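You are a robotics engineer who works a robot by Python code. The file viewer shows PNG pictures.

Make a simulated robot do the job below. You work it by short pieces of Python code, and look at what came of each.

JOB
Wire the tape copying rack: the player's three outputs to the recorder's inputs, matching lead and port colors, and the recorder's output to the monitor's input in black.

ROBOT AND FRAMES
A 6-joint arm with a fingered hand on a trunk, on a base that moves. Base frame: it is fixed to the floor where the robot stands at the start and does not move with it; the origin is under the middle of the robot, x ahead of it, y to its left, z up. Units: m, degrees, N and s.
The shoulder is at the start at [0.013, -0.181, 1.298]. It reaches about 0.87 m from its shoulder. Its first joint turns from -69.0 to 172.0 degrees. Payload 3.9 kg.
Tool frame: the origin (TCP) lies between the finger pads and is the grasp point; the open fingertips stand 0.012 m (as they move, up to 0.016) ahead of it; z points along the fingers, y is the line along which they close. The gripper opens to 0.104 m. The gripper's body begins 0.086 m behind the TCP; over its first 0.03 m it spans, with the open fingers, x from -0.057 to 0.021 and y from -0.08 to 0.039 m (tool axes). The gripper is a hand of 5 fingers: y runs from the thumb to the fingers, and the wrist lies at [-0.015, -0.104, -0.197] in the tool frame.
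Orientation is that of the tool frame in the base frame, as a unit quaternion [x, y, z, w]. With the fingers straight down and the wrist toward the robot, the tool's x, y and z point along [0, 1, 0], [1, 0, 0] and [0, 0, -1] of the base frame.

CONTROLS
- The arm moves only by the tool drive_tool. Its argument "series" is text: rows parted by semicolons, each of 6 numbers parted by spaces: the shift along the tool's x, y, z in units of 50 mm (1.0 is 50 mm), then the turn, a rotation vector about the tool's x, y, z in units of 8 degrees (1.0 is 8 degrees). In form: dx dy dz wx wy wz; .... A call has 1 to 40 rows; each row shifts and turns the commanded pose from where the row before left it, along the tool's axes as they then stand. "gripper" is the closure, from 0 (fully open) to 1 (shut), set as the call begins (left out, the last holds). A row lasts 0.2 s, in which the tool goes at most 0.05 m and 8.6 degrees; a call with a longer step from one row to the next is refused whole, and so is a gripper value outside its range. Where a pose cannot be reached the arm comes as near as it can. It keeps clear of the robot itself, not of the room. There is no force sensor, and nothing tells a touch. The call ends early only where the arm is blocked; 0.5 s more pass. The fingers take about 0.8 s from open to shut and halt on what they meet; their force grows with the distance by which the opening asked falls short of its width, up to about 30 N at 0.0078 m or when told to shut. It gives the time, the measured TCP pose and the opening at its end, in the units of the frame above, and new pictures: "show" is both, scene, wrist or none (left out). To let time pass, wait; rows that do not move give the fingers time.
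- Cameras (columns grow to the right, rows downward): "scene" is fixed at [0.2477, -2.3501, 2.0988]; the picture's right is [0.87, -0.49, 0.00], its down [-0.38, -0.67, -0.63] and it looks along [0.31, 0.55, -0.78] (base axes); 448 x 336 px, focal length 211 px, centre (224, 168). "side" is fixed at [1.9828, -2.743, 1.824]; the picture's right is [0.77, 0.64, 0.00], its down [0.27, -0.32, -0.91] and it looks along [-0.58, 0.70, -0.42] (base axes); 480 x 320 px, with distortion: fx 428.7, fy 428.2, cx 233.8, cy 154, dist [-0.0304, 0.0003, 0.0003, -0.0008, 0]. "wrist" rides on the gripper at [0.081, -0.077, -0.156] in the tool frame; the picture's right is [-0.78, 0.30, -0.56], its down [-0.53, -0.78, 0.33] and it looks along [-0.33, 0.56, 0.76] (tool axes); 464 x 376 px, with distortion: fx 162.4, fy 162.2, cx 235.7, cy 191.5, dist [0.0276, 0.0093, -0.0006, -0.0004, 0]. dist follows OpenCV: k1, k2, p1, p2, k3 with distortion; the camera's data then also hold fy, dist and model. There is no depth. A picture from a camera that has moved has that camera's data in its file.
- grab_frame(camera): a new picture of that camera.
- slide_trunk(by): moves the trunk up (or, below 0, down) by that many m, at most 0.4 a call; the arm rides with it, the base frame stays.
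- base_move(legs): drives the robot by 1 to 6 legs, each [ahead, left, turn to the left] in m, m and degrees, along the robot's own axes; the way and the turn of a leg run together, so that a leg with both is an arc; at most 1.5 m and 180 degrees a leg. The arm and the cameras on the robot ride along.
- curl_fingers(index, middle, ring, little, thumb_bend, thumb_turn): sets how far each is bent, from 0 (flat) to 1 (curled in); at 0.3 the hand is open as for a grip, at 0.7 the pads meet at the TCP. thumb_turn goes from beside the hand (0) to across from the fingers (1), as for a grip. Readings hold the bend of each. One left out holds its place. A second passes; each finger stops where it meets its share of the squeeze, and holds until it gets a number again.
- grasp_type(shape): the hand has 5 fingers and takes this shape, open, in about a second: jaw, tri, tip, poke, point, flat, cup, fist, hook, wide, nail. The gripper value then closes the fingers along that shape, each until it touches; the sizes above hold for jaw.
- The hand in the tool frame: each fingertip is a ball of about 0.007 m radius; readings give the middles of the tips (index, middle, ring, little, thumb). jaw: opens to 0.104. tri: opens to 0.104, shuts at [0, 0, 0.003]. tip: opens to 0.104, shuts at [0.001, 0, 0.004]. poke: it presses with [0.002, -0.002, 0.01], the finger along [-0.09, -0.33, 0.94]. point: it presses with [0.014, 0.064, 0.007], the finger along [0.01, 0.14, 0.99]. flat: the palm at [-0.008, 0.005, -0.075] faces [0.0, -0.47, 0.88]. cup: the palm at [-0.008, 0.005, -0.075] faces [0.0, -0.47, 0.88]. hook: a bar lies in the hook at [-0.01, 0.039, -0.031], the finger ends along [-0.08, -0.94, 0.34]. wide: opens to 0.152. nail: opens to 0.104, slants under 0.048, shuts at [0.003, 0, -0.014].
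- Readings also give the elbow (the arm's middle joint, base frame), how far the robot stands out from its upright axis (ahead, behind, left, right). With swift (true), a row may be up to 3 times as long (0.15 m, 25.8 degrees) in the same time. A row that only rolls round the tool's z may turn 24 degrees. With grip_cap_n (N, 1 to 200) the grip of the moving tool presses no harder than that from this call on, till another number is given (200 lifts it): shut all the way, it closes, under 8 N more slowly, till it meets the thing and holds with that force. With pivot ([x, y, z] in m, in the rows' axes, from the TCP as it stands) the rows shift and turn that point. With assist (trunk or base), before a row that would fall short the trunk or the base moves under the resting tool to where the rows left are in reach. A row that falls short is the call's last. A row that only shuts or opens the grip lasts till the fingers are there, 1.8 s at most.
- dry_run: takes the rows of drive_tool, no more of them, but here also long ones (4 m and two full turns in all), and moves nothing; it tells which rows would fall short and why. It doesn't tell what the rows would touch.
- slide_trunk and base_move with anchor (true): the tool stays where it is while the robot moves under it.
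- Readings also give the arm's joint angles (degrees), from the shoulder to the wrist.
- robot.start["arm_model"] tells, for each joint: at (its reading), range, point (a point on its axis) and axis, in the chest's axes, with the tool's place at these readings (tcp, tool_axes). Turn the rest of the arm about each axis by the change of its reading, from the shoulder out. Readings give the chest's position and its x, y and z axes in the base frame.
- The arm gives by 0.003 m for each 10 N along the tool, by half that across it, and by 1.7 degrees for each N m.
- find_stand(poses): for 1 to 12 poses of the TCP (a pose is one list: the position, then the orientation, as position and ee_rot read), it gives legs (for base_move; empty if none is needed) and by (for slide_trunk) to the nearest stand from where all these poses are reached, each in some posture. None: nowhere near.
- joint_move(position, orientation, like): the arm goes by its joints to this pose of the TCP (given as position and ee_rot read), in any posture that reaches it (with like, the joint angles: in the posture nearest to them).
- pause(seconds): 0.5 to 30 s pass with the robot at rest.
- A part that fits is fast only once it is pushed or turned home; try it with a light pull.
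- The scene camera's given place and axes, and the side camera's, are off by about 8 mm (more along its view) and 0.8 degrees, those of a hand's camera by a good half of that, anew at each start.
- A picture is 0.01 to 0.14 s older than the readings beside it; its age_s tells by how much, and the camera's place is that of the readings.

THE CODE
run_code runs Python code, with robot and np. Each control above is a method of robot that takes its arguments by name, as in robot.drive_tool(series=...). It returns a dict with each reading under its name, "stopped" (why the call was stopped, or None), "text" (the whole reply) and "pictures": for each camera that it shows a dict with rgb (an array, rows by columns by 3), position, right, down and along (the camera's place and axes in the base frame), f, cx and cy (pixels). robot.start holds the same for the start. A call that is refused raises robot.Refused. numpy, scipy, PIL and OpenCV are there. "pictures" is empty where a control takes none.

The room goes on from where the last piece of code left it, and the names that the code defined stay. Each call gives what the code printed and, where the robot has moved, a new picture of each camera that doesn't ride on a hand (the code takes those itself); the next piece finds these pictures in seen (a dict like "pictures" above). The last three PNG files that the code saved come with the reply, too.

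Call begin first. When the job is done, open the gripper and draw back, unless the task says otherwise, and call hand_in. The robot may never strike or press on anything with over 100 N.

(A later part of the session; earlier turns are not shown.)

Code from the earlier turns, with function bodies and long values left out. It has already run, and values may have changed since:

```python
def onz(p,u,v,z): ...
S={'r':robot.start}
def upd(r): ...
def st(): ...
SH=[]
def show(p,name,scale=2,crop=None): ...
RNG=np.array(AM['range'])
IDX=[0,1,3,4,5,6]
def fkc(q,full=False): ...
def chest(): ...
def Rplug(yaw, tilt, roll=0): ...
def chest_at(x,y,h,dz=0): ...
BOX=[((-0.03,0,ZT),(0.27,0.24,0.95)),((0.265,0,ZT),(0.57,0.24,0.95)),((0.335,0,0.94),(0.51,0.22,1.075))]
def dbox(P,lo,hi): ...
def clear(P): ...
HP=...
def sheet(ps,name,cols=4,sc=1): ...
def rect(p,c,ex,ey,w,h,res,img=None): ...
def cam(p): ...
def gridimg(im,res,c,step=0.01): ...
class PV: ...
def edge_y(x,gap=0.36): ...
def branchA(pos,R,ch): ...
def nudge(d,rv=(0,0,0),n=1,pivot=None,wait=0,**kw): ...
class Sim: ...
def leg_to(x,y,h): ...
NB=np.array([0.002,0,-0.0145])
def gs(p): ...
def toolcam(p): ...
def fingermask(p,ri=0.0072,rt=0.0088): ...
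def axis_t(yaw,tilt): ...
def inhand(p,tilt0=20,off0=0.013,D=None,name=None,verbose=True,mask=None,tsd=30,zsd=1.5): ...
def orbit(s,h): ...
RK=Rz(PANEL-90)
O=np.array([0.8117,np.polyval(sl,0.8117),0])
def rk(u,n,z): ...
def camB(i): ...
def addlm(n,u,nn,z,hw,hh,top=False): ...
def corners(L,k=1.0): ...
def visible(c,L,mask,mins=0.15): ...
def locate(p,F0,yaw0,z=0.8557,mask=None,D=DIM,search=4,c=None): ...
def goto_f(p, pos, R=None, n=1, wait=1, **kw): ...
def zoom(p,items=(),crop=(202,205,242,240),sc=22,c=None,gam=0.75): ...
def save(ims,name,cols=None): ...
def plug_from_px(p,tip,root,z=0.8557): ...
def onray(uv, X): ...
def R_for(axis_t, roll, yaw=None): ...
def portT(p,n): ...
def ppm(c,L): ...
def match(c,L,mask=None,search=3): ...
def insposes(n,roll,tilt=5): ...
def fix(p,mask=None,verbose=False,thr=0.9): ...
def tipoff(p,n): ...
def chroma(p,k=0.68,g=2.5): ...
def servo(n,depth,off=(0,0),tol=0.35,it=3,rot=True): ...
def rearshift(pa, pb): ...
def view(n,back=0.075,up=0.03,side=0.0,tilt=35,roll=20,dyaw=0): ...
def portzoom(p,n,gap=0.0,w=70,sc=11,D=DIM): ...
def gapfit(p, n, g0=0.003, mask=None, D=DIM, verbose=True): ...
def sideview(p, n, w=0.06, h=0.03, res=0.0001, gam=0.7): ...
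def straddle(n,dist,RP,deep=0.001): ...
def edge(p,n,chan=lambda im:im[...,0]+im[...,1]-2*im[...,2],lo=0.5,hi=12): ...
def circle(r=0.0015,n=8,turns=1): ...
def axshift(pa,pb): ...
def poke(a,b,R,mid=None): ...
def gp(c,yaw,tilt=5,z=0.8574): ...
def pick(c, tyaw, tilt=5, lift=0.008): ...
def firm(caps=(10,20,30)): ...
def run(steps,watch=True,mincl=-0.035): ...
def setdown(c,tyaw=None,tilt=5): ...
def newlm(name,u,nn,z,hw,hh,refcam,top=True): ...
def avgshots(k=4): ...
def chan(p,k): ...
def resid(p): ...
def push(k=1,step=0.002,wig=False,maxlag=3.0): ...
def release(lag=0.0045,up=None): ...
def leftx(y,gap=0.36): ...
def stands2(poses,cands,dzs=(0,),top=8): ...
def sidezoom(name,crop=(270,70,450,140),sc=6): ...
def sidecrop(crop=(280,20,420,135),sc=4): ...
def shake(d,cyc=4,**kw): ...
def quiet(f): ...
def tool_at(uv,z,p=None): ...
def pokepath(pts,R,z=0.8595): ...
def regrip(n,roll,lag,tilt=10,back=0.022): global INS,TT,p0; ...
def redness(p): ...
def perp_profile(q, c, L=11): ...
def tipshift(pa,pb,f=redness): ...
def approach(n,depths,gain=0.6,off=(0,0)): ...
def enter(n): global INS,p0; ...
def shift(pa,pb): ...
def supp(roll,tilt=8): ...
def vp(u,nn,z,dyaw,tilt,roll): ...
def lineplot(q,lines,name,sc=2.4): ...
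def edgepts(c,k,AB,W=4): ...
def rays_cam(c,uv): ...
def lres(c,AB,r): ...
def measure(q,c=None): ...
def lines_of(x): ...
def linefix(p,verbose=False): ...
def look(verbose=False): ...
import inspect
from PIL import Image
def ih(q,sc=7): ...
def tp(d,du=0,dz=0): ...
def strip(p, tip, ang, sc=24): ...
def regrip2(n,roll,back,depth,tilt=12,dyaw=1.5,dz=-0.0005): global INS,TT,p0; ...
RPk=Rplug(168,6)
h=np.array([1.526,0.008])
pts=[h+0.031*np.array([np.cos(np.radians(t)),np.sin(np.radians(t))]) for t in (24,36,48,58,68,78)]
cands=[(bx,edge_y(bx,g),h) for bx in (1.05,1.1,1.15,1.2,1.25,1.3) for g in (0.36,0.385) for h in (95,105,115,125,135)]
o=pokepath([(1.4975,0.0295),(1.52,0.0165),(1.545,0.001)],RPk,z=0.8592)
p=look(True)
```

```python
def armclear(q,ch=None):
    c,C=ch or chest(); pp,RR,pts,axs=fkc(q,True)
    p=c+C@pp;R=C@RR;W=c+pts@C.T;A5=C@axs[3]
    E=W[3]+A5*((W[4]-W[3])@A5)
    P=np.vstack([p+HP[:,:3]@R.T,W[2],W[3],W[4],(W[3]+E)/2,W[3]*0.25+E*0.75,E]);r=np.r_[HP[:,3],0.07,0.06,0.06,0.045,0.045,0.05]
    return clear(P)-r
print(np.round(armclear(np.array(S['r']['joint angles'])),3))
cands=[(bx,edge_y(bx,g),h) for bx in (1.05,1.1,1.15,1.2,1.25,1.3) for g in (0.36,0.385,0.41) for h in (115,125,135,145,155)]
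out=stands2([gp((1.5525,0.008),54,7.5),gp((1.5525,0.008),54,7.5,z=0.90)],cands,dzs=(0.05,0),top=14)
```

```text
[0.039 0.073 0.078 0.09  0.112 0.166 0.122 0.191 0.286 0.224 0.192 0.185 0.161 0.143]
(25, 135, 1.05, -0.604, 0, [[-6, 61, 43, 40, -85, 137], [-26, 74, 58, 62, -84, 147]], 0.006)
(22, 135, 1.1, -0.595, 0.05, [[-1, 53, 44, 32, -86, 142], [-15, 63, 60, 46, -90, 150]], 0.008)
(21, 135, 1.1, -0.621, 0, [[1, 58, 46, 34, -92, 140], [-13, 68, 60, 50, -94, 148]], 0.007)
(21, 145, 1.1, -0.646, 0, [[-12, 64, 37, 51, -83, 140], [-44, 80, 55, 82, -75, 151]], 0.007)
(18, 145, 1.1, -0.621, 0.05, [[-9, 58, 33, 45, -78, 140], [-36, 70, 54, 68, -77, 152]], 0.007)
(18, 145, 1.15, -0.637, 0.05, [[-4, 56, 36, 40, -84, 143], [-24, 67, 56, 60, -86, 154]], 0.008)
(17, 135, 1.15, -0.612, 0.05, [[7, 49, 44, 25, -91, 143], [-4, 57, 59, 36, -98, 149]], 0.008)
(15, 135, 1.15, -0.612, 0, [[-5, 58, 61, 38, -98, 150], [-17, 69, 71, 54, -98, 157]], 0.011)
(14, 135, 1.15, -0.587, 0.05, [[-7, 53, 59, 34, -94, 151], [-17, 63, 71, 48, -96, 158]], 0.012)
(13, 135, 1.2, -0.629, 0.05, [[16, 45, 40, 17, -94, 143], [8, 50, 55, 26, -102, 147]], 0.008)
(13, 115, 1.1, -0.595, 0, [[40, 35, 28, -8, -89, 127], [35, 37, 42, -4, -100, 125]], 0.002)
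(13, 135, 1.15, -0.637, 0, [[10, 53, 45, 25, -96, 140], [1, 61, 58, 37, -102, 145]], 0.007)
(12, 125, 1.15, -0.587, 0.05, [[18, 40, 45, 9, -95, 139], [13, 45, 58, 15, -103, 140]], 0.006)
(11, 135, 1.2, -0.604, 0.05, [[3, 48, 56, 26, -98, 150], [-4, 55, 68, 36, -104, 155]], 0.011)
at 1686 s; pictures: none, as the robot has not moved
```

```python
cands=[(bx,edge_y(bx,g),h) for bx in (1.2,1.25,1.3,1.35,1.4,1.45,1.5) for g in (0.36,0.40,0.44) for h in (75,85,95,105,115,125)]
out=stands2([gp((1.5525,0.008),231,3),gp((1.5525,0.008),231,3,z=0.91),gp((1.545,-0.02),270,3),gp((1.53,-0.04),305,3),gp((1.53,-0.04),305,3,z=0.91)],cands,dzs=(0.05,),top=10)
print('pick after')
cands=[(bx,edge_y(bx,g),h) for bx in (1.1,1.15,1.2,1.25,1.3,1.35,1.4) for g in (0.38,0.42,0.46) for h in (85,95,105,115,125)]
for xy,yw in (((1.53,-0.04),125),((1.52,-0.04),105),((1.53,-0.06),90)):
    out=stands2([gp(xy,yw,7.5),gp(xy,yw,7.5,z=0.91)],cands,dzs=(0.05,),top=4)
```

```text
(19, 125, 1.4, -0.544, 0.05, [[-17, 51, 97, 63, -41, -17], [-25, 64, 105, 65, -35, -5], [-6, 50, 87, 86, -66, -66], [7, 40, 80, 77, -96, -94], [4, 47, 89, 85, -96, -86]], 0.129)
(16, 125, 1.45, -0.536, 0.05, [[-13, 42, 99, 52, -49, -13], [-16, 51, 108, 54, -48, -3], [-3, 43, 92, 76, -69, -60], [9, 34, 83, 71, -97, -89], [8, 40, 92, 78, -99, -81]], 0.129)
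(13, 125, 1.2, -0.578, 0.05, [[-15, 66, 60, 117, -47, -69], [-32, 81, 68, 140, -39, -73], [10, 57, 39, 97, -83, -105], [26, 50, 30, 70, -102, -134], [9, 59, 54, 90, -102, -119]], 0.129)
(13, 125, 1.35, -0.594, 0.05, [[-9, 54, 82, 78, -44, -34], [-17, 65, 91, 83, -39, -25], [5, 50, 68, 88, -75, -79], [19, 41, 58, 73, -100, -108], [15, 47, 71, 82, -102, -99]], 0.129)
(13, 125, 1.4, -0.585, 0.05, [[-7, 48, 87, 66, -48, -25], [-12, 57, 96, 69, -46, -16], [5, 46, 76, 82, -74, -71], [18, 37, 65, 71, -100, -101], [15, 43, 77, 78, -102, -92]], 0.129)
(12, 125, 1.25, -0.57, 0.05, [[-22, 67, 74, 111, -37, -56], [-40, 87, 79, 145, -27, -69], [-3, 59, 60, 103, -74, -93], [10, 51, 55, 83, -98, -117], [2, 60, 68, 95, -97, -109]], 0.129)
(12, 125, 1.3, -0.602, 0.05, [[-9, 58, 73, 91, -45, -46], [-19, 70, 83, 100, -38, -39], [9, 52, 57, 91, -78, -88], [24, 44, 46, 71, -101, -118], [16, 51, 62, 82, -103, -107]], 0.129)
(12, 125, 1.45, -0.577, 0.05, [[-4, 40, 90, 55, -52, -20], [-7, 48, 99, 57, -54, -11], [6, 40, 81, 75, -75, -65], [19, 32, 69, 66, -100, -96], [17, 37, 80, 73, -103, -87]], 0.129)
(12, 125, 1.5, -0.528, 0.05, [[-8, 32, 101, 42, -56, -12], [-9, 39, 109, 44, -59, -4], [0, 35, 94, 67, -74, -55], [12, 27, 84, 64, -99, -86], [11, 31, 94, 70, -103, -78]], 0.129)
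(10, 125, 1.5, -0.568, 0.05, [[0, 32, 92, 46, -57, -18], [-1, 37, 101, 47, -61, -10], [9, 33, 83, 67, -77, -61], [21, 26, 71, 61, -100, -92], [20, 30, 82, 67, -105, -84]], 0.129)
pick after
(45, 105, 1.15, -0.648, 0.05, [[17, 24, 63, -9, -60, 72], [16, 27, 74, -5, -70, 70]], 0.031)
(45, 115, 1.15, -0.648, 0.05, [[2, 37, 73, 2, -62, 85], [-2, 43, 83, 8, -70, 86]], 0.039)
(44, 105, 1.1, -0.615, 0.05, [[10, 31, 68, -1, -59, 73], [7, 36, 79, 4, -68, 73]], 0.031)
(44, 115, 1.15, -0.607, 0.05, [[-9, 40, 83, 3, -64, 91], [-13, 48, 93, 10, -71, 95]], 0.044)
(42, 125, 1.1, -0.656, 0.05, [[-10, 49, 69, 13, -68, 112], [-19, 60, 81, 24, -73, 119]], 0.016)
(39, 125, 1.1, -0.697, 0.05, [[5, 45, 54, 8, -65, 102], [-2, 53, 68, 17, -73, 106]], 0.01)
(37, 115, 1.1, -0.656, 0.05, [[12, 36, 59, -2, -69, 97], [8, 41, 71, 3, -78, 96]], 0.007)
(36, 105, 1.1, -0.615, 0.05, [[16, 26, 62, -12, -70, 90], [15, 29, 73, -8, -79, 88]], 0.004)
(33, 95, 1.1, -0.615, 0.05, [[30, 14, 48, -26, -72, 98], [29, 16, 60, -23, -82, 93]], 0.0)
(33, 125, 1.1, -0.697, 0.05, [[7, 44, 52, 8, -74, 113], [0, 52, 66, 16, -82, 116]], 0.007)
(32, 125, 1.1, -0.656, 0.05, [[-8, 48, 68, 15, -78, 122], [-17, 59, 81, 26, -83, 128]], 0.012)
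(29, 105, 1.1, -0.656, 0.05, [[29, 23, 44, -18, -72, 101], [26, 26, 57, -14, -82, 98]], 0.001)
at 1686 s; pictures: none, as the robot has not moved
```

```python
s=Sim().arm(np.array([1.57,0.03,0.95]),Rplug(190,5)).base(1.30,-0.64,112,True).arm(*gp((1.56,0.02),215,3,z=0.93)).base(1.40,-0.56,120,True).arm(*gp((1.5525,0.008),231,3,z=0.89))
print(s.ok)
s2=Sim();s2.__dict__.update(s.__dict__);s2.steps=list(s.steps);s2.arm(*gp((1.5525,0.008),231,3)).arm(*gp((1.55,0.0),270,3,z=0.865)).arm(*gp((1.54,-0.015),315,3,z=0.865)).arm(*gp((1.54,-0.015),315,3)).arm(*gp((1.54,-0.015),315,3,z=0.90))
cands=[(bx,edge_y(bx,g),h) for bx in (1.1,1.15,1.2,1.25,1.3,1.35,1.4) for g in (0.38,0.42,0.46) for h in (85,95,105,115,125)]
for xy,yw in (((1.54,-0.015),135),((1.53,-0.015),120)):
    out=stands2([gp(xy,yw,7.5),gp(xy,yw,7.5,z=0.91)],cands,dzs=(0.05,),top=6)
```

```text
arm m 54 cl 0.039 [ 27  44  63  51 -61 -12] tcp [1.57 0.03 0.95] base [  1.185  -0.635 107.7  ] gap 0.414 ahead/right [0.52 0.57]
anch m 52 cl 0.07 [ 18  40  80  40 -63   7] tcp [1.57 0.03 0.95] base [  1.3   -0.64 112.  ] gap 0.438 ahead/right [0.52 0.5 ]
arm m 51 cl 0.035 [ 22  40  70  56 -64 -28] tcp [1.561 0.021 0.915] base [  1.3   -0.64 112.  ] gap 0.438 ahead/right [0.51 0.49]
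anch m 40 cl 0.035 [ -9  50 104  48 -52   7] tcp [1.561 0.021 0.915] base [  1.4   -0.56 120.  ] gap 0.375 ahead/right [0.42 0.43]
arm m 41 cl -0.005 [ -6  46  96  61 -54 -20] tcp [1.553 0.009 0.875] base [  1.4   -0.56 120.  ] gap 0.375 ahead/right [0.42 0.42]
True
arm m 48 cl -0.03 [ -4  42  91  60 -54 -26] tcp [1.553 0.009 0.843] base [  1.4   -0.56 120.  ] gap 0.375 ahead/right [0.42 0.42]
arm m 35 cl -0.03 [ 12  40  75  75 -80 -71] tcp [1.55  0.001 0.85 ] base [  1.4   -0.56 120.  ] gap 0.375 ahead/right [0.41 0.41]
arm m 5 cl -0.03 [  29   29   57   57 -110 -114] tcp [ 1.539 -0.014  0.85 ] base [  1.4   -0.56 120.  ] gap 0.375 ahead/right [0.4  0.39]
arm m 5 cl -0.03 [  30   29   54   56 -109 -115] tcp [ 1.539 -0.014  0.843] base [  1.4   -0.56 120.  ] gap 0.375 ahead/right [0.4  0.39]
arm m 1 cl -0.03 [  27   32   66   62 -114 -107] tcp [ 1.539 -0.014  0.885] base [  1.4   -0.56 120.  ] gap 0.375 ahead/right [0.4  0.39]
(47, 125, 1.25, -0.631, 0.05, [[-12, 43, 85, 5, -63, 94], [-18, 52, 95, 12, -68, 99]], 0.06)
(46, 115, 1.2, -0.599, 0.05, [[-5, 37, 83, 2, -61, 81], [-9, 44, 93, 8, -68, 84]], 0.049)
(46, 125, 1.25, -0.671, 0.05, [[-2, 40, 74, 5, -61, 86], [-7, 47, 85, 11, -68, 89]], 0.054)
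(45, 105, 1.2, -0.599, 0.05, [[10, 23, 75, -6, -61, 65], [9, 26, 85, -3, -70, 64]], 0.041)
(45, 115, 1.25, -0.671, 0.05, [[15, 27, 65, -6, -60, 72], [13, 31, 76, -2, -69, 71]], 0.044)
(44, 115, 1.2, -0.639, 0.05, [[5, 34, 73, 1, -59, 75], [2, 40, 83, 7, -67, 76]], 0.045)
(47, 125, 1.15, -0.648, 0.05, [[-10, 48, 72, 11, -62, 101], [-18, 59, 84, 20, -67, 108]], 0.025)
(45, 115, 1.1, -0.615, 0.05, [[0, 41, 69, 6, -60, 88], [-5, 49, 80, 12, -67, 91]], 0.016)
(44, 105, 1.1, -0.615, 0.05, [[18, 29, 59, -6, -59, 75], [16, 32, 70, -1, -68, 74]], 0.012)
(44, 125, 1.15, -0.688, 0.05, [[4, 44, 59, 8, -59, 92], [-3, 52, 71, 15, -67, 95]], 0.019)
(43, 115, 1.15, -0.648, 0.05, [[10, 34, 63, -2, -63, 85], [8, 39, 75, 3, -72, 85]], 0.015)
(42, 125, 1.2, -0.68, 0.05, [[3, 40, 66, 3, -65, 95], [-1, 47, 77, 10, -73, 97]], 0.021)
at 1686 s; pictures: none, as the robot has not moved
```

```python
cands=[(bx,edge_y(bx,g),h) for bx in (1.35,1.4,1.45,1.5,1.55) for g in (0.37,0.40) for h in (125,135,145,155)]
out=stands2([gp((1.5525,0.008),231,3),gp((1.5525,0.008),231,3,z=0.90),gp((1.545,-0.005),270,3),gp((1.54,-0.015),313,3),gp((1.54,-0.015),313,3,z=0.89)],cands,dzs=(0.05,),top=10)
```

```text
(19, 135, 1.5, -0.538, 0.05, [[-24, 48, 104, 45, -38, 6], [-31, 60, 110, 43, -34, 19], [-13, 52, 94, 82, -56, -53], [7, 41, 79, 77, -94, -93], [5, 45, 86, 82, -95, -88]], 0.129)
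(17, 135, 1.55, -0.529, 0.05, [[-16, 38, 104, 37, -48, 3], [-19, 45, 111, 38, -49, 11], [-7, 42, 96, 71, -63, -48], [11, 34, 80, 70, -97, -89], [10, 37, 86, 74, -98, -84]], 0.129)
(16, 135, 1.5, -0.568, 0.05, [[-18, 48, 98, 50, -40, -1], [-24, 58, 105, 51, -38, 10], [-5, 49, 86, 82, -61, -57], [15, 39, 69, 74, -98, -98], [13, 43, 76, 78, -99, -93]], 0.129)
(14, 135, 1.55, -0.56, 0.05, [[-11, 38, 99, 42, -49, -1], [-14, 45, 106, 43, -50, 6], [0, 42, 88, 72, -66, -52], [18, 33, 70, 68, -99, -95], [17, 36, 77, 72, -101, -89]], 0.129)
(9, 125, 1.35, -0.563, 0.05, [[-19, 58, 90, 78, -38, -28], [-27, 70, 97, 83, -30, -19], [0, 52, 73, 91, -71, -77], [21, 40, 56, 69, -104, -116], [18, 44, 65, 75, -106, -109]], 0.129)
(9, 125, 1.4, -0.555, 0.05, [[-15, 50, 94, 64, -43, -19], [-20, 60, 101, 66, -39, -10], [0, 47, 80, 84, -71, -69], [20, 36, 64, 68, -104, -108], [17, 40, 71, 73, -106, -103]], 0.129)
(8, 125, 1.45, -0.546, 0.05, [[-10, 41, 97, 53, -50, -15], [-13, 48, 104, 54, -50, -7], [2, 41, 85, 75, -73, -63], [20, 31, 68, 64, -105, -103], [19, 34, 75, 69, -107, -98]], 0.129)
(7, 125, 1.35, -0.594, 0.05, [[-9, 54, 82, 78, -44, -34], [-15, 63, 89, 82, -41, -26], [11, 48, 62, 85, -77, -81], [38, 37, 31, 56, -103, -128], [30, 40, 49, 65, -108, -118]], 0.129)
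(7, 125, 1.4, -0.585, 0.05, [[-7, 48, 87, 66, -48, -25], [-11, 55, 94, 68, -46, -18], [9, 44, 71, 80, -76, -74], [31, 34, 47, 60, -105, -117], [27, 37, 58, 65, -108, -110]], 0.129)
(7, 125, 1.45, -0.577, 0.05, [[-4, 40, 90, 55, -52, -20], [-6, 46, 98, 57, -54, -13], [10, 39, 76, 74, -76, -67], [30, 30, 54, 59, -105, -110], [27, 32, 63, 63, -108, -104]], 0.129)
at 1686 s; pictures: none, as the robot has not moved
```

```python
nudge([0,0,0.04],n=2)
upd(robot.grasp_type(shape='nail'));upd(robot.drive_tool(series='0 0 0 0 0 0',gripper=0.78,grip_cap_n=5))
s=Sim().arm(np.array([1.57,0.03,0.95]),Rplug(190,5)).base(1.32,-0.65,115,True).arm(*gp((1.56,0.02),228,3,z=0.925)).base(1.47,-0.60,128,True).base(1.48,-0.555,133,True).arm(*gp((1.5525,0.008),231,3,z=0.89))
s2=Sim();s2.__dict__.update(s.__dict__);s2.steps=list(s.steps);s2.arm(*gp((1.5525,0.008),231,3)).arm(*gp((1.55,0.0),270,3,z=0.865)).arm(*gp((1.54,-0.015),313,3,z=0.865)).arm(*gp((1.54,-0.015),313,3)).arm(*gp((1.54,-0.015),313,3,z=0.90))
assert s.ok and s2.ok
ps=run(s.steps,watch=False);p=look(True)
Image.fromarray(gridimg(rect(p['fix'],[1.55,0.005,0.8557],[1,0,0],[0,1,0],0.12,0.10,0.000125),0.000125,[1.55,0.005],0.005)).save('c.png');show(p,'a')
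```

```text
arm m 54 cl 0.07 [ 27  44  63  51 -61 -12] tcp [1.57 0.03 0.95] base [  1.185  -0.635 107.7  ] gap 0.414 ahead/right [0.52 0.57]
anch m 53 cl 0.07 [ 16  42  80  39 -62  11] tcp [1.57 0.03 0.95] base [  1.32  -0.65 115.  ] gap 0.451 ahead/right [0.51 0.51]
arm m 46 cl 0.03 [ 27  41  61  64 -69 -45] tcp [1.561 0.021 0.91 ] base [  1.32  -0.65 115.  ] gap 0.451 ahead/right [0.51 0.5 ]
anch m 48 cl 0.03 [ -4  51  96  57 -53  -7] tcp [1.561 0.021 0.91 ] base [  1.47  -0.6  128.  ] gap 0.427 ahead/right [0.43 0.45]
anch m 34 cl 0.03 [-32  70 108  49 -29  23] tcp [1.561 0.021 0.91 ] base [  1.48   -0.555 133.   ] gap 0.384 ahead/right [0.37 0.45]
arm m 35 cl -0.005 [-25  57 105  51 -37   7] tcp [1.553 0.009 0.875] base [  1.48   -0.555 133.   ] gap 0.384 ahead/right [0.36 0.44]
arm m 39 cl -0.03 [-20  49 100  51 -39  -2] tcp [1.553 0.009 0.843] base [  1.48   -0.555 133.   ] gap 0.384 ahead/right [0.36 0.44]
arm m 45 cl -0.03 [ -8  52  89  85 -61 -58] tcp [1.55  0.001 0.85 ] base [  1.48   -0.555 133.   ] gap 0.384 ahead/right [0.36 0.43]
arm m 17 cl -0.03 [ 12  40  74  76 -98 -96] tcp [ 1.539 -0.014  0.85 ] base [  1.48   -0.555 133.   ] gap 0.384 ahead/right [0.36 0.41]
arm m 17 cl -0.03 [ 12  39  73  75 -98 -97] tcp [ 1.539 -0.014  0.843] base [  1.48   -0.555 133.   ] gap 0.384 ahead/right [0.36 0.41]
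arm m 16 cl -0.03 [ 10  44  81  81 -99 -91] tcp [ 1.539 -0.014  0.885] base [  1.48   -0.555 133.   ] gap 0.384 ahead/right [0.36 0.41]
arm 1691.3 [1.5692, 0.0314, 0.9509] [1.1854, -0.6354, 107.7] gap 38.1 [ 26  45   0  64  52 -61 -11]
base 1694.7 [1.5684, 0.0293, 0.9518] [1.3165, -0.6518, 115.5] gap 38.1 [ 15  43   0  82  40 -62  12]
off by 0.003351463293618035 0.4491463910317563 time: 1696.9
position: [1.564, 0.0213, 0.9094]
ee_rot: [-0.405, 0.914, -0.009, -0.027]
gripper_width: 0.0237
shape: nail
bend: [0.72, 0.93, 0.95, 0.96, 0.5, 1.0]
fingertips: [[0.0029, 0.0184, -0.014], [-0.0087, -0.0037, -0.0471], [-0.0254, -0.0067, -0.0553], [-0.0371, -0.0077, -0.062], [0.0013, -0.0197, -0.0146]]
joint angles: [26.4, 42.2, 0.0, 61.5, 64.6, -68.4, -44.5]
elbow: [1.6183, -0.3467, 1.
arm 1696.9 [1.564, 0.0213, 0.9094] [1.3164, -0.6517, 115.5] gap 38.1 [ 26  42   0  62  65 -68 -44]
base 1700.8 [1.5624, 0.021, 0.9111] [1.4686, -0.6001, 127.9] gap 38.1 [ -4  51   0  97  57 -53  -6]
base 1703.0 [1.5638, 0.0205, 0.9104] [1.4805, -0.5559, 132.9] gap 38.1 [-34  72   0 109  47 -28  26]
arm 1703.9 [1.5528, 0.008, 0.8761] [1.4805, -0.5559, 132.9] gap 38.1 [-25  57   0 106  50 -38   8]
fix: only []
at 1704 s; pictures: scene, side, c.png, a.png
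```

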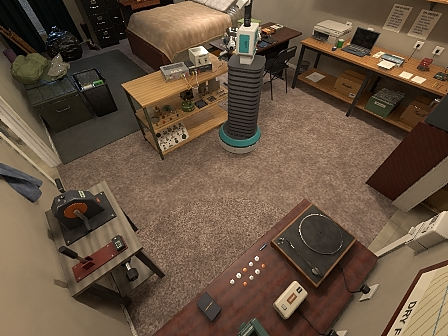

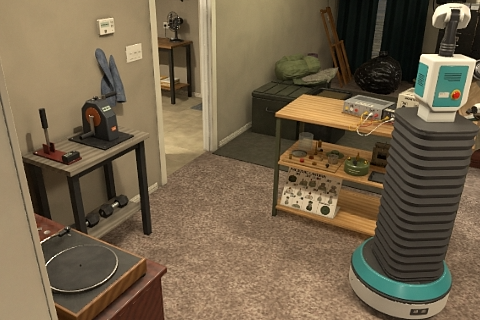

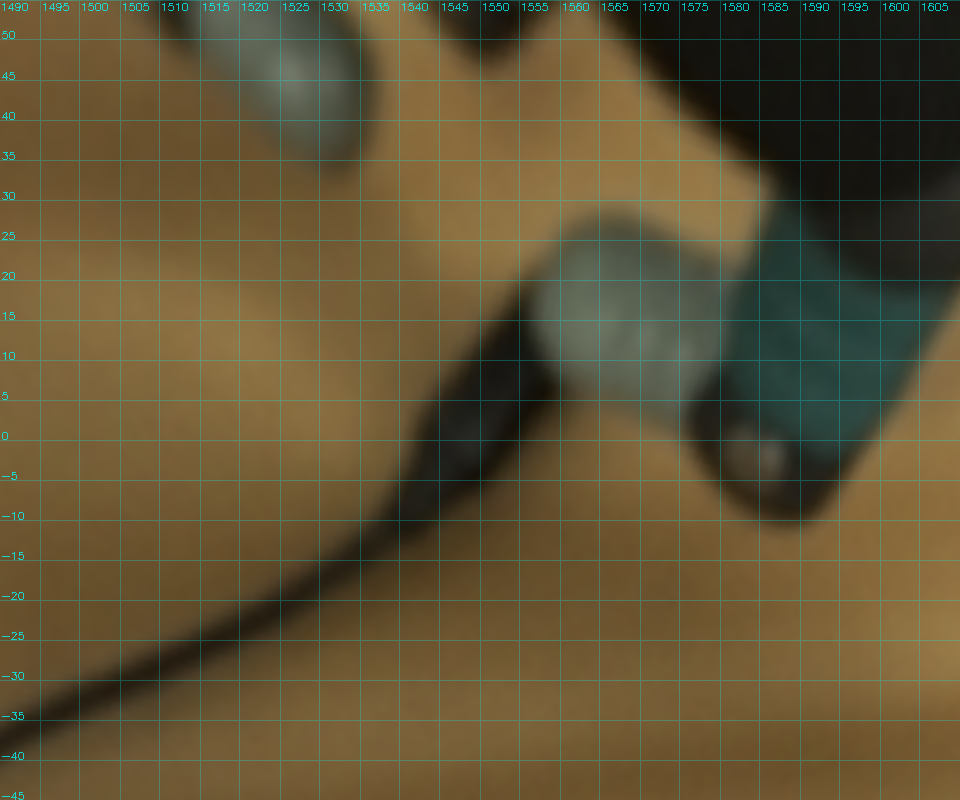

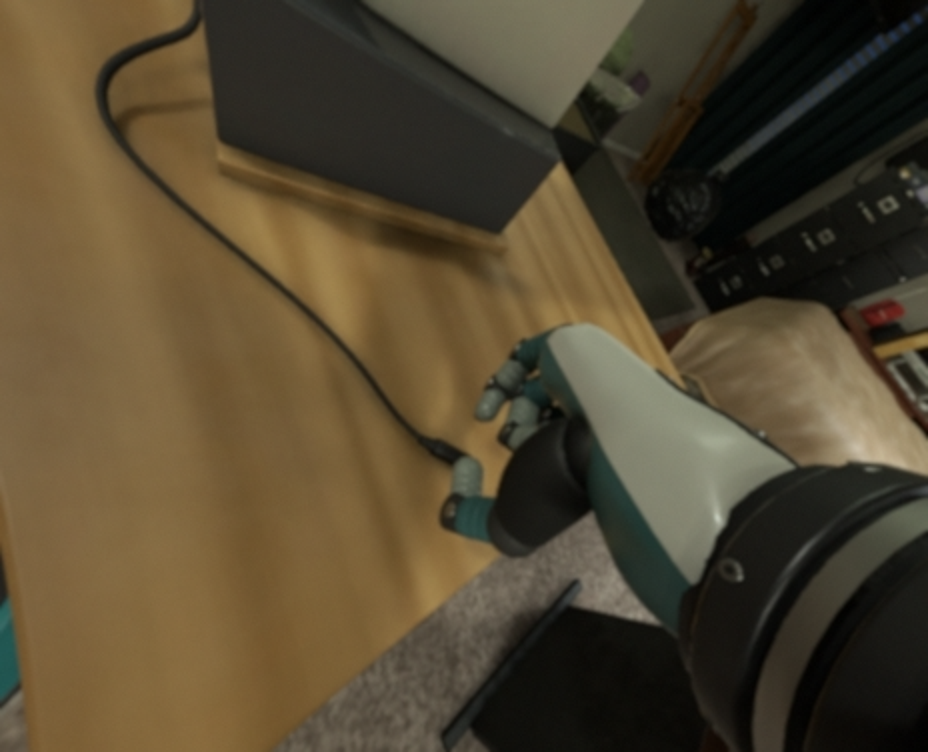

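```python
o=pick(np.array([1.5530,0.0085]),233,tilt=3)
t=np.array(S['r']['fingertips']);assert t[0,1]-t[4,1]>0.018
p=firm((8,))
s=Sim().arm(*gp((1.551,0.004),265,3,z=0.866)).arm(*gp((1.550,0.0),298,3,z=0.866))
assert s.ok
ps=run(s.steps)
o2=setdown(np.array([1.550,0.0]),None,3)
p=o2[-1]
sheet(list(o)+ps[1:]+list(o2[1:]),'a',3)
Image.fromarray(gridimg(rect(p['fix'],[1.53,-0.005,0.8557],[1,0,0],[0,1,0],0.16,0.12,0.0002),0.0002,[1.53,-0.005],0.01)).save('c.png');st()
```

```text
fix: only []
hover err [-1.6  1.7 -0.3]
('gap 24.3', [0.0044, 0.0057, -0.0139], [0.0025, -0.0185, -0.0149])
('gap 21.6', [0.0035, 0.0067, -0.014], [0.0026, -0.0149, -0.0151])
8 ('gap 20.5', [0.004, 0.0067, -0.0123], [0.0033, -0.0136, -0.0151])
arm m 44 cl -0.03 [ -9  53  90  84 -57 -52] tcp [1.551 0.005 0.851] base [  1.48   -0.556 132.9  ] gap 0.385 ahead/right [0.36 0.43]
arm m 27 cl -0.029 [  8  45  76  82 -88 -86] tcp [1.549 0.001 0.851] base [  1.48   -0.556 132.9  ] gap 0.385 ahead/right [0.36 0.43]
arm 1712.4 [1.551, 0.0057, 0.8511] [1.4805, -0.5559, 132.9] gap 20.3 [ -9  53   0  91  84 -57 -52]
arm 1714.1 [1.5489, 0.0013, 0.8512] [1.4805, -0.5559, 132.9] gap 20.3 [  8  45   0  77  81 -88 -84]
fix: only []
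fix: only []
('gap 42.7', [0.0018, 0.0192, -0.0151], [0.0023, -0.0235, -0.0162])
fix: only []
t 1722.0 pos [1.5502, 0.0011, 0.879] q [0.855, -0.517, 0.025, 0.014] w 0.0245 J [6.0, 48.7, 0.0, 82.4, 85.0, -87.7, -79.9] elbow [1.7531, -0.2181, 1.1346]
at 1722 s; pictures: scene, side, a.png, c.png
```

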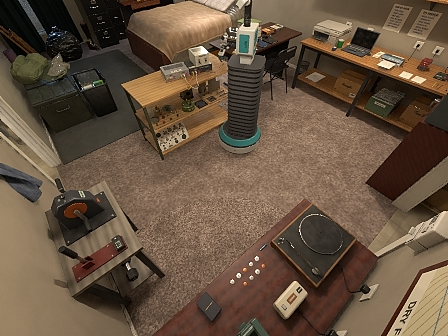

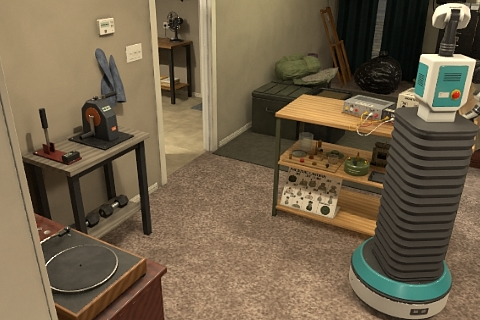

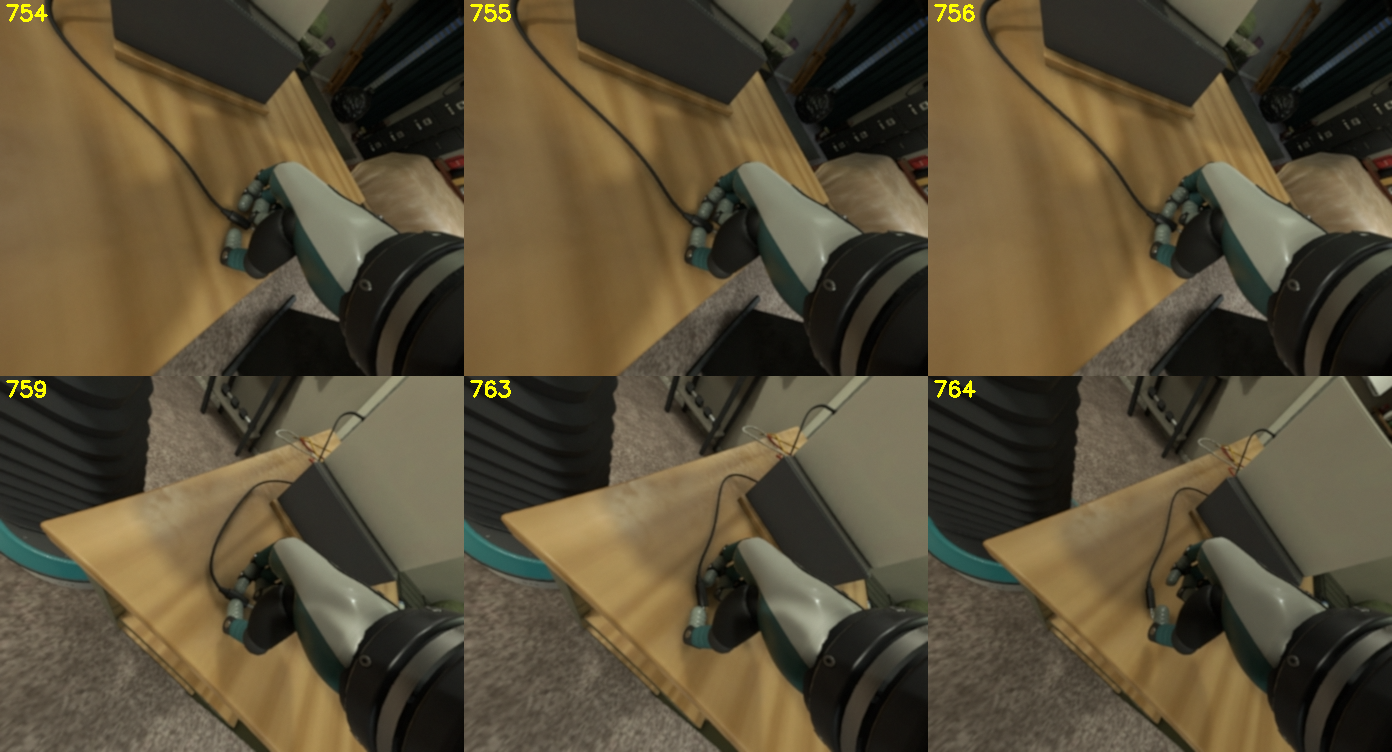

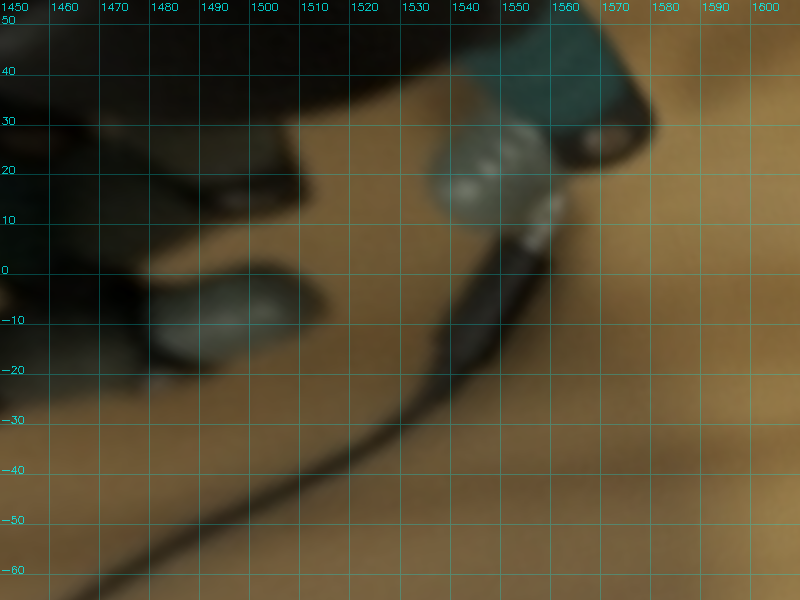

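```python
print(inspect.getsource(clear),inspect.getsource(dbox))
# measure the recorder's and monitor's right side from picture 751-ish (front right corners)
q=SH[752] if 'fix' in SH[752] else SH[751]
for i in (648,650,653):
    c=SH[i]['fix']
    print(i,'rec top front right',np.round((onz(c,*{648:(183,136),650:(152,102),653:(164,117)}[i],0.942)-O)@RK,3))
def wristpts(q,ch):
    c,C=ch;pp,RR,pts,axs=fkc(q,True);W=c+pts@C.T;A5=C@axs[3];A6=C@axs[4]
    E=W[3]+A5*((W[4]-W[3])@A5);d=(E-W[4])/np.linalg.norm(E-W[4]);e1=A5;e2=np.cross(d,e1)
    ring=[np.cos(t)*e1+np.sin(t)*e2 for t in np.linspace(0,2*np.pi,24,endpoint=False)]
    P=[W[4]+d*s+0.045*r for s in (-0.06,0,0.05,0.093) for r in ring]
    ring2=[np.cos(t)*d+np.sin(t)*e2 for t in np.linspace(0,2*np.pi,16,endpoint=False)]
    P+=[E-A5*s+(0.035 if s<0.17 else 0.05)*r for s in np.arange(0.03,0.27,0.03) for r in ring2]
    return np.array(P)
TB=[((0.265,0,0.848),(0.545,0.24,0.944)),((0.34,0,0.94),(0.513,0.22,1.069))]
def wclear(q,ch):
    P=(wristpts(q,ch)-O)@RK
    return [round(float(min(np.linalg.norm(np.maximum(np.maximum(np.array(a)-x,x-np.array(b)),0)) for x in P)),3) for a,b in TB]
for xy,yw,rl in (((1.547,-0.009),64,0),((1.547,-0.009),64,3),((1.57,-0.02),58,0),((1.57,-0.02),58,3)):
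  for b in ((1.10,-0.62,135),(1.15,-0.615,135),(1.10,-0.66,130),(1.15,-0.64,142)):
    ch=chest_at(*b,0.05);R_=Rplug(yw,7.5,rl);qq=branchA(np.r_[xy,0.8555]-R_@NB,R_,ch)
    print(xy,yw,rl,b,None if qq is None else (np.round(qq[IDX]).astype(int),wclear(qq,ch)))
```

```text
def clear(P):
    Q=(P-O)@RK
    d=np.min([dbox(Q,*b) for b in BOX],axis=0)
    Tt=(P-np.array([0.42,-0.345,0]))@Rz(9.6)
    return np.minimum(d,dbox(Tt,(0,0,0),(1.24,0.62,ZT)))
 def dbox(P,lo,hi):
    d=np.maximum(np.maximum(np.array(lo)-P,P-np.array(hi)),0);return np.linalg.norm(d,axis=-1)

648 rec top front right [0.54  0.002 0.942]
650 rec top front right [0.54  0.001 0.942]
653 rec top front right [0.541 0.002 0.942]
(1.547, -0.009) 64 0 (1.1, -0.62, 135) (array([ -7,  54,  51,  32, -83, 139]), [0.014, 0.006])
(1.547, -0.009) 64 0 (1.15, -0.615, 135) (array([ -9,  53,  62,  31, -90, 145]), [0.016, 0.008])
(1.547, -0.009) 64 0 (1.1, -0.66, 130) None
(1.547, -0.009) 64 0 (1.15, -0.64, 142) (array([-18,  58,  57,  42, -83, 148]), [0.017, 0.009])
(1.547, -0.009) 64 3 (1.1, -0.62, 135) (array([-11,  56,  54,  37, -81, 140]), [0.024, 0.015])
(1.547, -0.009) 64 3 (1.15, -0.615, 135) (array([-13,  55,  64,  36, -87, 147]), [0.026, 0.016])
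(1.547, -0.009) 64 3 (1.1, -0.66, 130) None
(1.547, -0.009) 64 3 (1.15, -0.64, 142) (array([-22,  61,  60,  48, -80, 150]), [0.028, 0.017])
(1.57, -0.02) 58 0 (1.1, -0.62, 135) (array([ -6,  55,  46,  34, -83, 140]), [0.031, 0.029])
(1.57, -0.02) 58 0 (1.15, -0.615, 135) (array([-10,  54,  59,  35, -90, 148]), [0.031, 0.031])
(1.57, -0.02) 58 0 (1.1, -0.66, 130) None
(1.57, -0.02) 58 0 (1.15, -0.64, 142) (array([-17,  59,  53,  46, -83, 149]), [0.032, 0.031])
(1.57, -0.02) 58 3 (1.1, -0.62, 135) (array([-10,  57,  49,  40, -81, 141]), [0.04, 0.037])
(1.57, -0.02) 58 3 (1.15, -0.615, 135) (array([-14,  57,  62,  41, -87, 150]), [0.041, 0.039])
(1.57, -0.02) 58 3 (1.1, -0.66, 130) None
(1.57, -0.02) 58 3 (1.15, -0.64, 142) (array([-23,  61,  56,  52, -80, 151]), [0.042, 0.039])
at 1722 s; pictures: none, as the robot has not moved
```

```python
BOX[1]=((0.265,0,0.848),(0.545,0.24,0.945))
upd(robot.drive_tool(series='0 0 0 0 0 0',gripper=0.78,grip_cap_n=5))
s=Sim().arm(*gp((1.55,-0.004),270,3,z=0.89)).arm(*gp((1.5495,-0.0065),241,3,z=0.885))
assert s.ok
run(s.steps,watch=False);p=look()
Image.fromarray(gridimg(rect(p['fix'],[1.55,-0.005,0.8557],[1,0,0],[0,1,0],0.12,0.10,0.000125),0.000125,[1.55,-0.005],0.005)).save('c.png')
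```

```text
arm m 31 cl -0.005 [-11  57  94  88 -59 -54] tcp [ 1.55  -0.003  0.875] base [  1.48   -0.556 132.9  ] gap 0.385 ahead/right [0.36 0.43]
arm m 39 cl -0.01 [-24  58 105  63 -38  -9] tcp [ 1.55  -0.005  0.87 ] base [  1.48   -0.556 132.9  ] gap 0.385 ahead/right [0.36 0.43]
arm 1724.0 [1.5505, -0.0042, 0.8764] [1.4805, -0.5559, 132.9] gap 37.1 [-11  58   0  95  88 -58 -53]
arm 1725.7 [1.5488, -0.0046, 0.8707] [1.4805, -0.5559, 132.9] gap 37.1 [-24  58   0 106  61 -39  -8]
fix: only []
at 1726 s; pictures: scene, side, c.png
```

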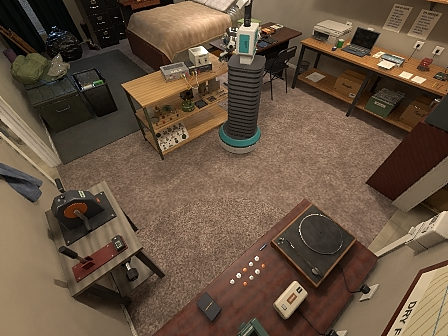

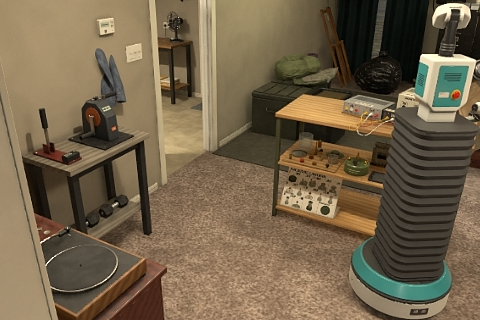

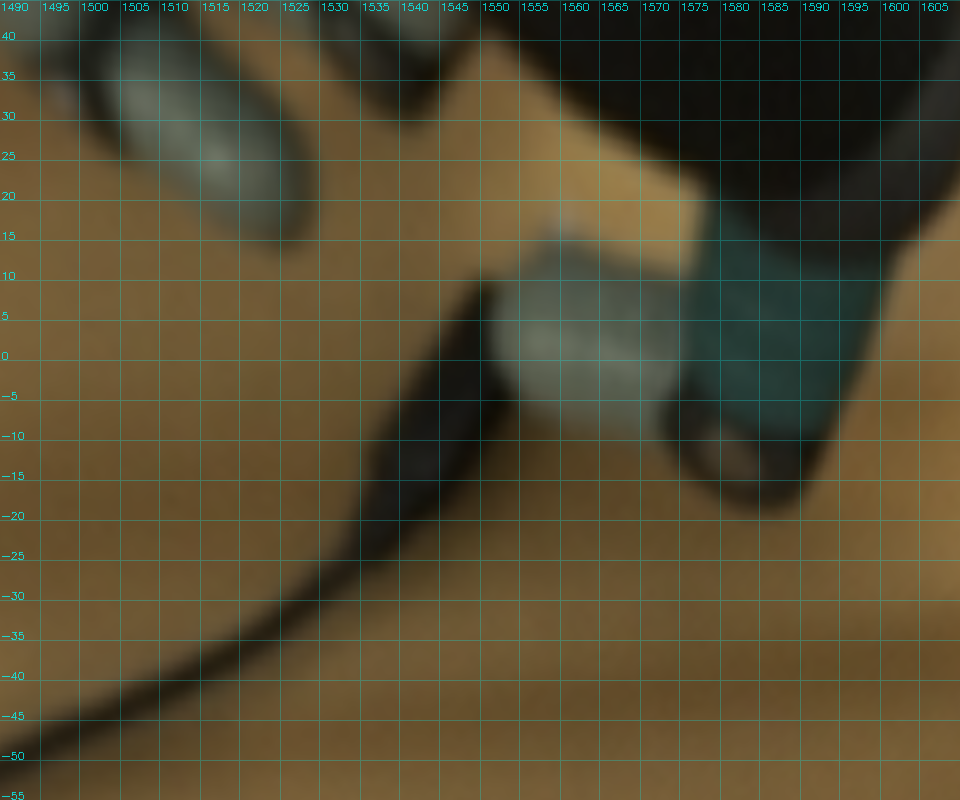

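```python
o=pick(np.array([1.5470,-0.0045]),240,tilt=3)
t=np.array(S['r']['fingertips']);assert t[0,1]-t[4,1]>0.018
p=firm((8,))
s=Sim().arm(*gp((1.575,-0.015),240,3,z=0.866)).arm(*gp((1.59,-0.022),262,3,z=0.866))
assert s.ok
ps=run(s.steps)
sheet(ps,'a',2,sc=2)
```

```text
fix: only []
hover err [-0.1  0.2 -0.5]
('gap 23.8', [0.0044, 0.0106, -0.0155], [0.0034, -0.0132, -0.0163])
('gap 22.5', [0.0039, 0.0085, -0.0141], [0.0025, -0.0139, -0.0149])
8 ('gap 22.5', [0.0039, 0.0085, -0.0141], [0.0025, -0.0139, -0.0149])
arm m 37 cl -0.03 [-29  60 104  65 -32 -10] tcp [ 1.576 -0.014  0.851] base [  1.48   -0.556 132.9  ] gap 0.385 ahead/right [0.33 0.44]
arm m 37 cl -0.029 [-24  64  96  95 -42 -51] tcp [ 1.59  -0.021  0.851] base [  1.48   -0.556 132.9  ] gap 0.385 ahead/right [0.32 0.44]
arm 1732.7 [1.5738, -0.0134, 0.852] [1.4805, -0.5559, 132.9] gap 22.4 [-29  60   0 105  63 -32  -8]
arm 1734.2 [1.5888, -0.0212, 0.8532] [1.4805, -0.5559, 132.9] gap 22.4 [-25  65   0  98  94 -41 -49]
at 1734 s; pictures: scene, side, a.png
```

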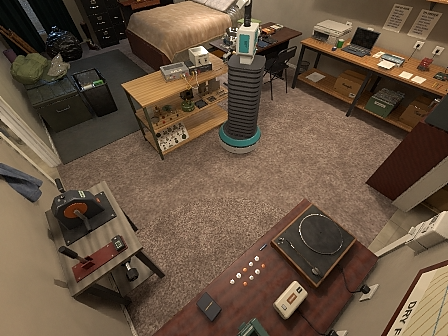

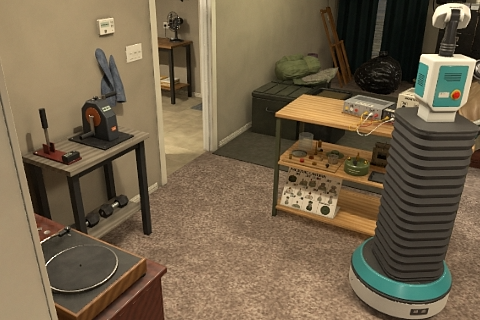

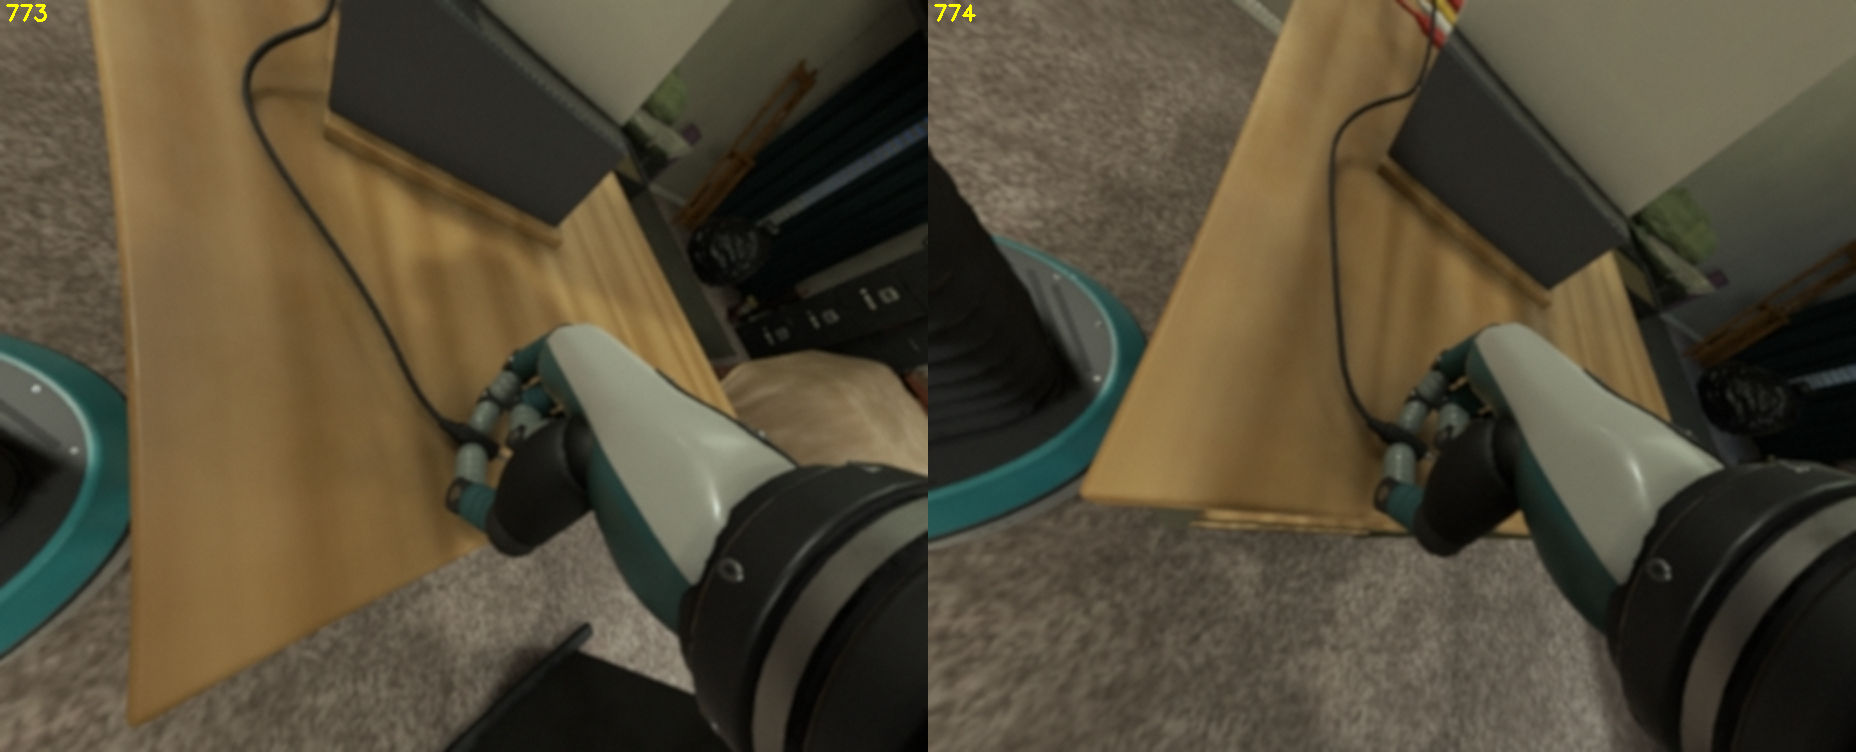

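```python
s=Sim().arm(*gp((1.59,-0.018),240,3,z=0.866)).arm(*gp((1.582,-0.016),236,3,z=0.866))
assert s.ok
ps=run(s.steps)
o2=setdown(np.array([1.582,-0.016]),None,3)
nudge([0,0.02,0.02],n=2);upd(robot.pause(seconds=2));p=look()
sheet(list(o2)+[p],'a',2)
Image.fromarray(gridimg(rect(p['fix'],[1.56,-0.02,0.8557],[1,0,0],[0,1,0],0.16,0.12,0.0002),0.0002,[1.56,-0.02],0.01)).save('c.png');st()
```

```text
arm m 32 cl -0.029 [-34  64 104  67 -27 -10] tcp [ 1.591 -0.017  0.851] base [  1.48   -0.556 132.9  ] gap 0.385 ahead/right [0.32 0.45]
arm m 33 cl -0.029 [-32  60 104  59 -29  -2] tcp [ 1.583 -0.015  0.851] base [  1.48   -0.556 132.9  ] gap 0.385 ahead/right [0.33 0.44]
arm 1735.7 [1.5921, -0.0168, 0.8497] [1.4805, -0.5559, 132.9] gap 22.4 [-34  65   0 104  66 -26  -8]
arm 1736.5 [1.5824, -0.0154, 0.8519] [1.4805, -0.5559, 132.9] gap 22.4 [-33  61   0 106  56 -29   1]
fix: only []
fix: only []
('gap 40.6', [0.0028, 0.0191, -0.0156], [0.0016, -0.0215, -0.0163])
fix: only []
fix: only []
t 1748.0 pos [1.5825, 0.0047, 0.8987] q [-0.468, 0.883, -0.014, -0.02] w 0.0248 J [-46.4, 82.6, 0.0, 107.1, 47.6, -12.3, 28.0] elbow [1.8516, -0.2079, 1.293]
at 1748 s; pictures: scene, side, a.png, c.png
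```

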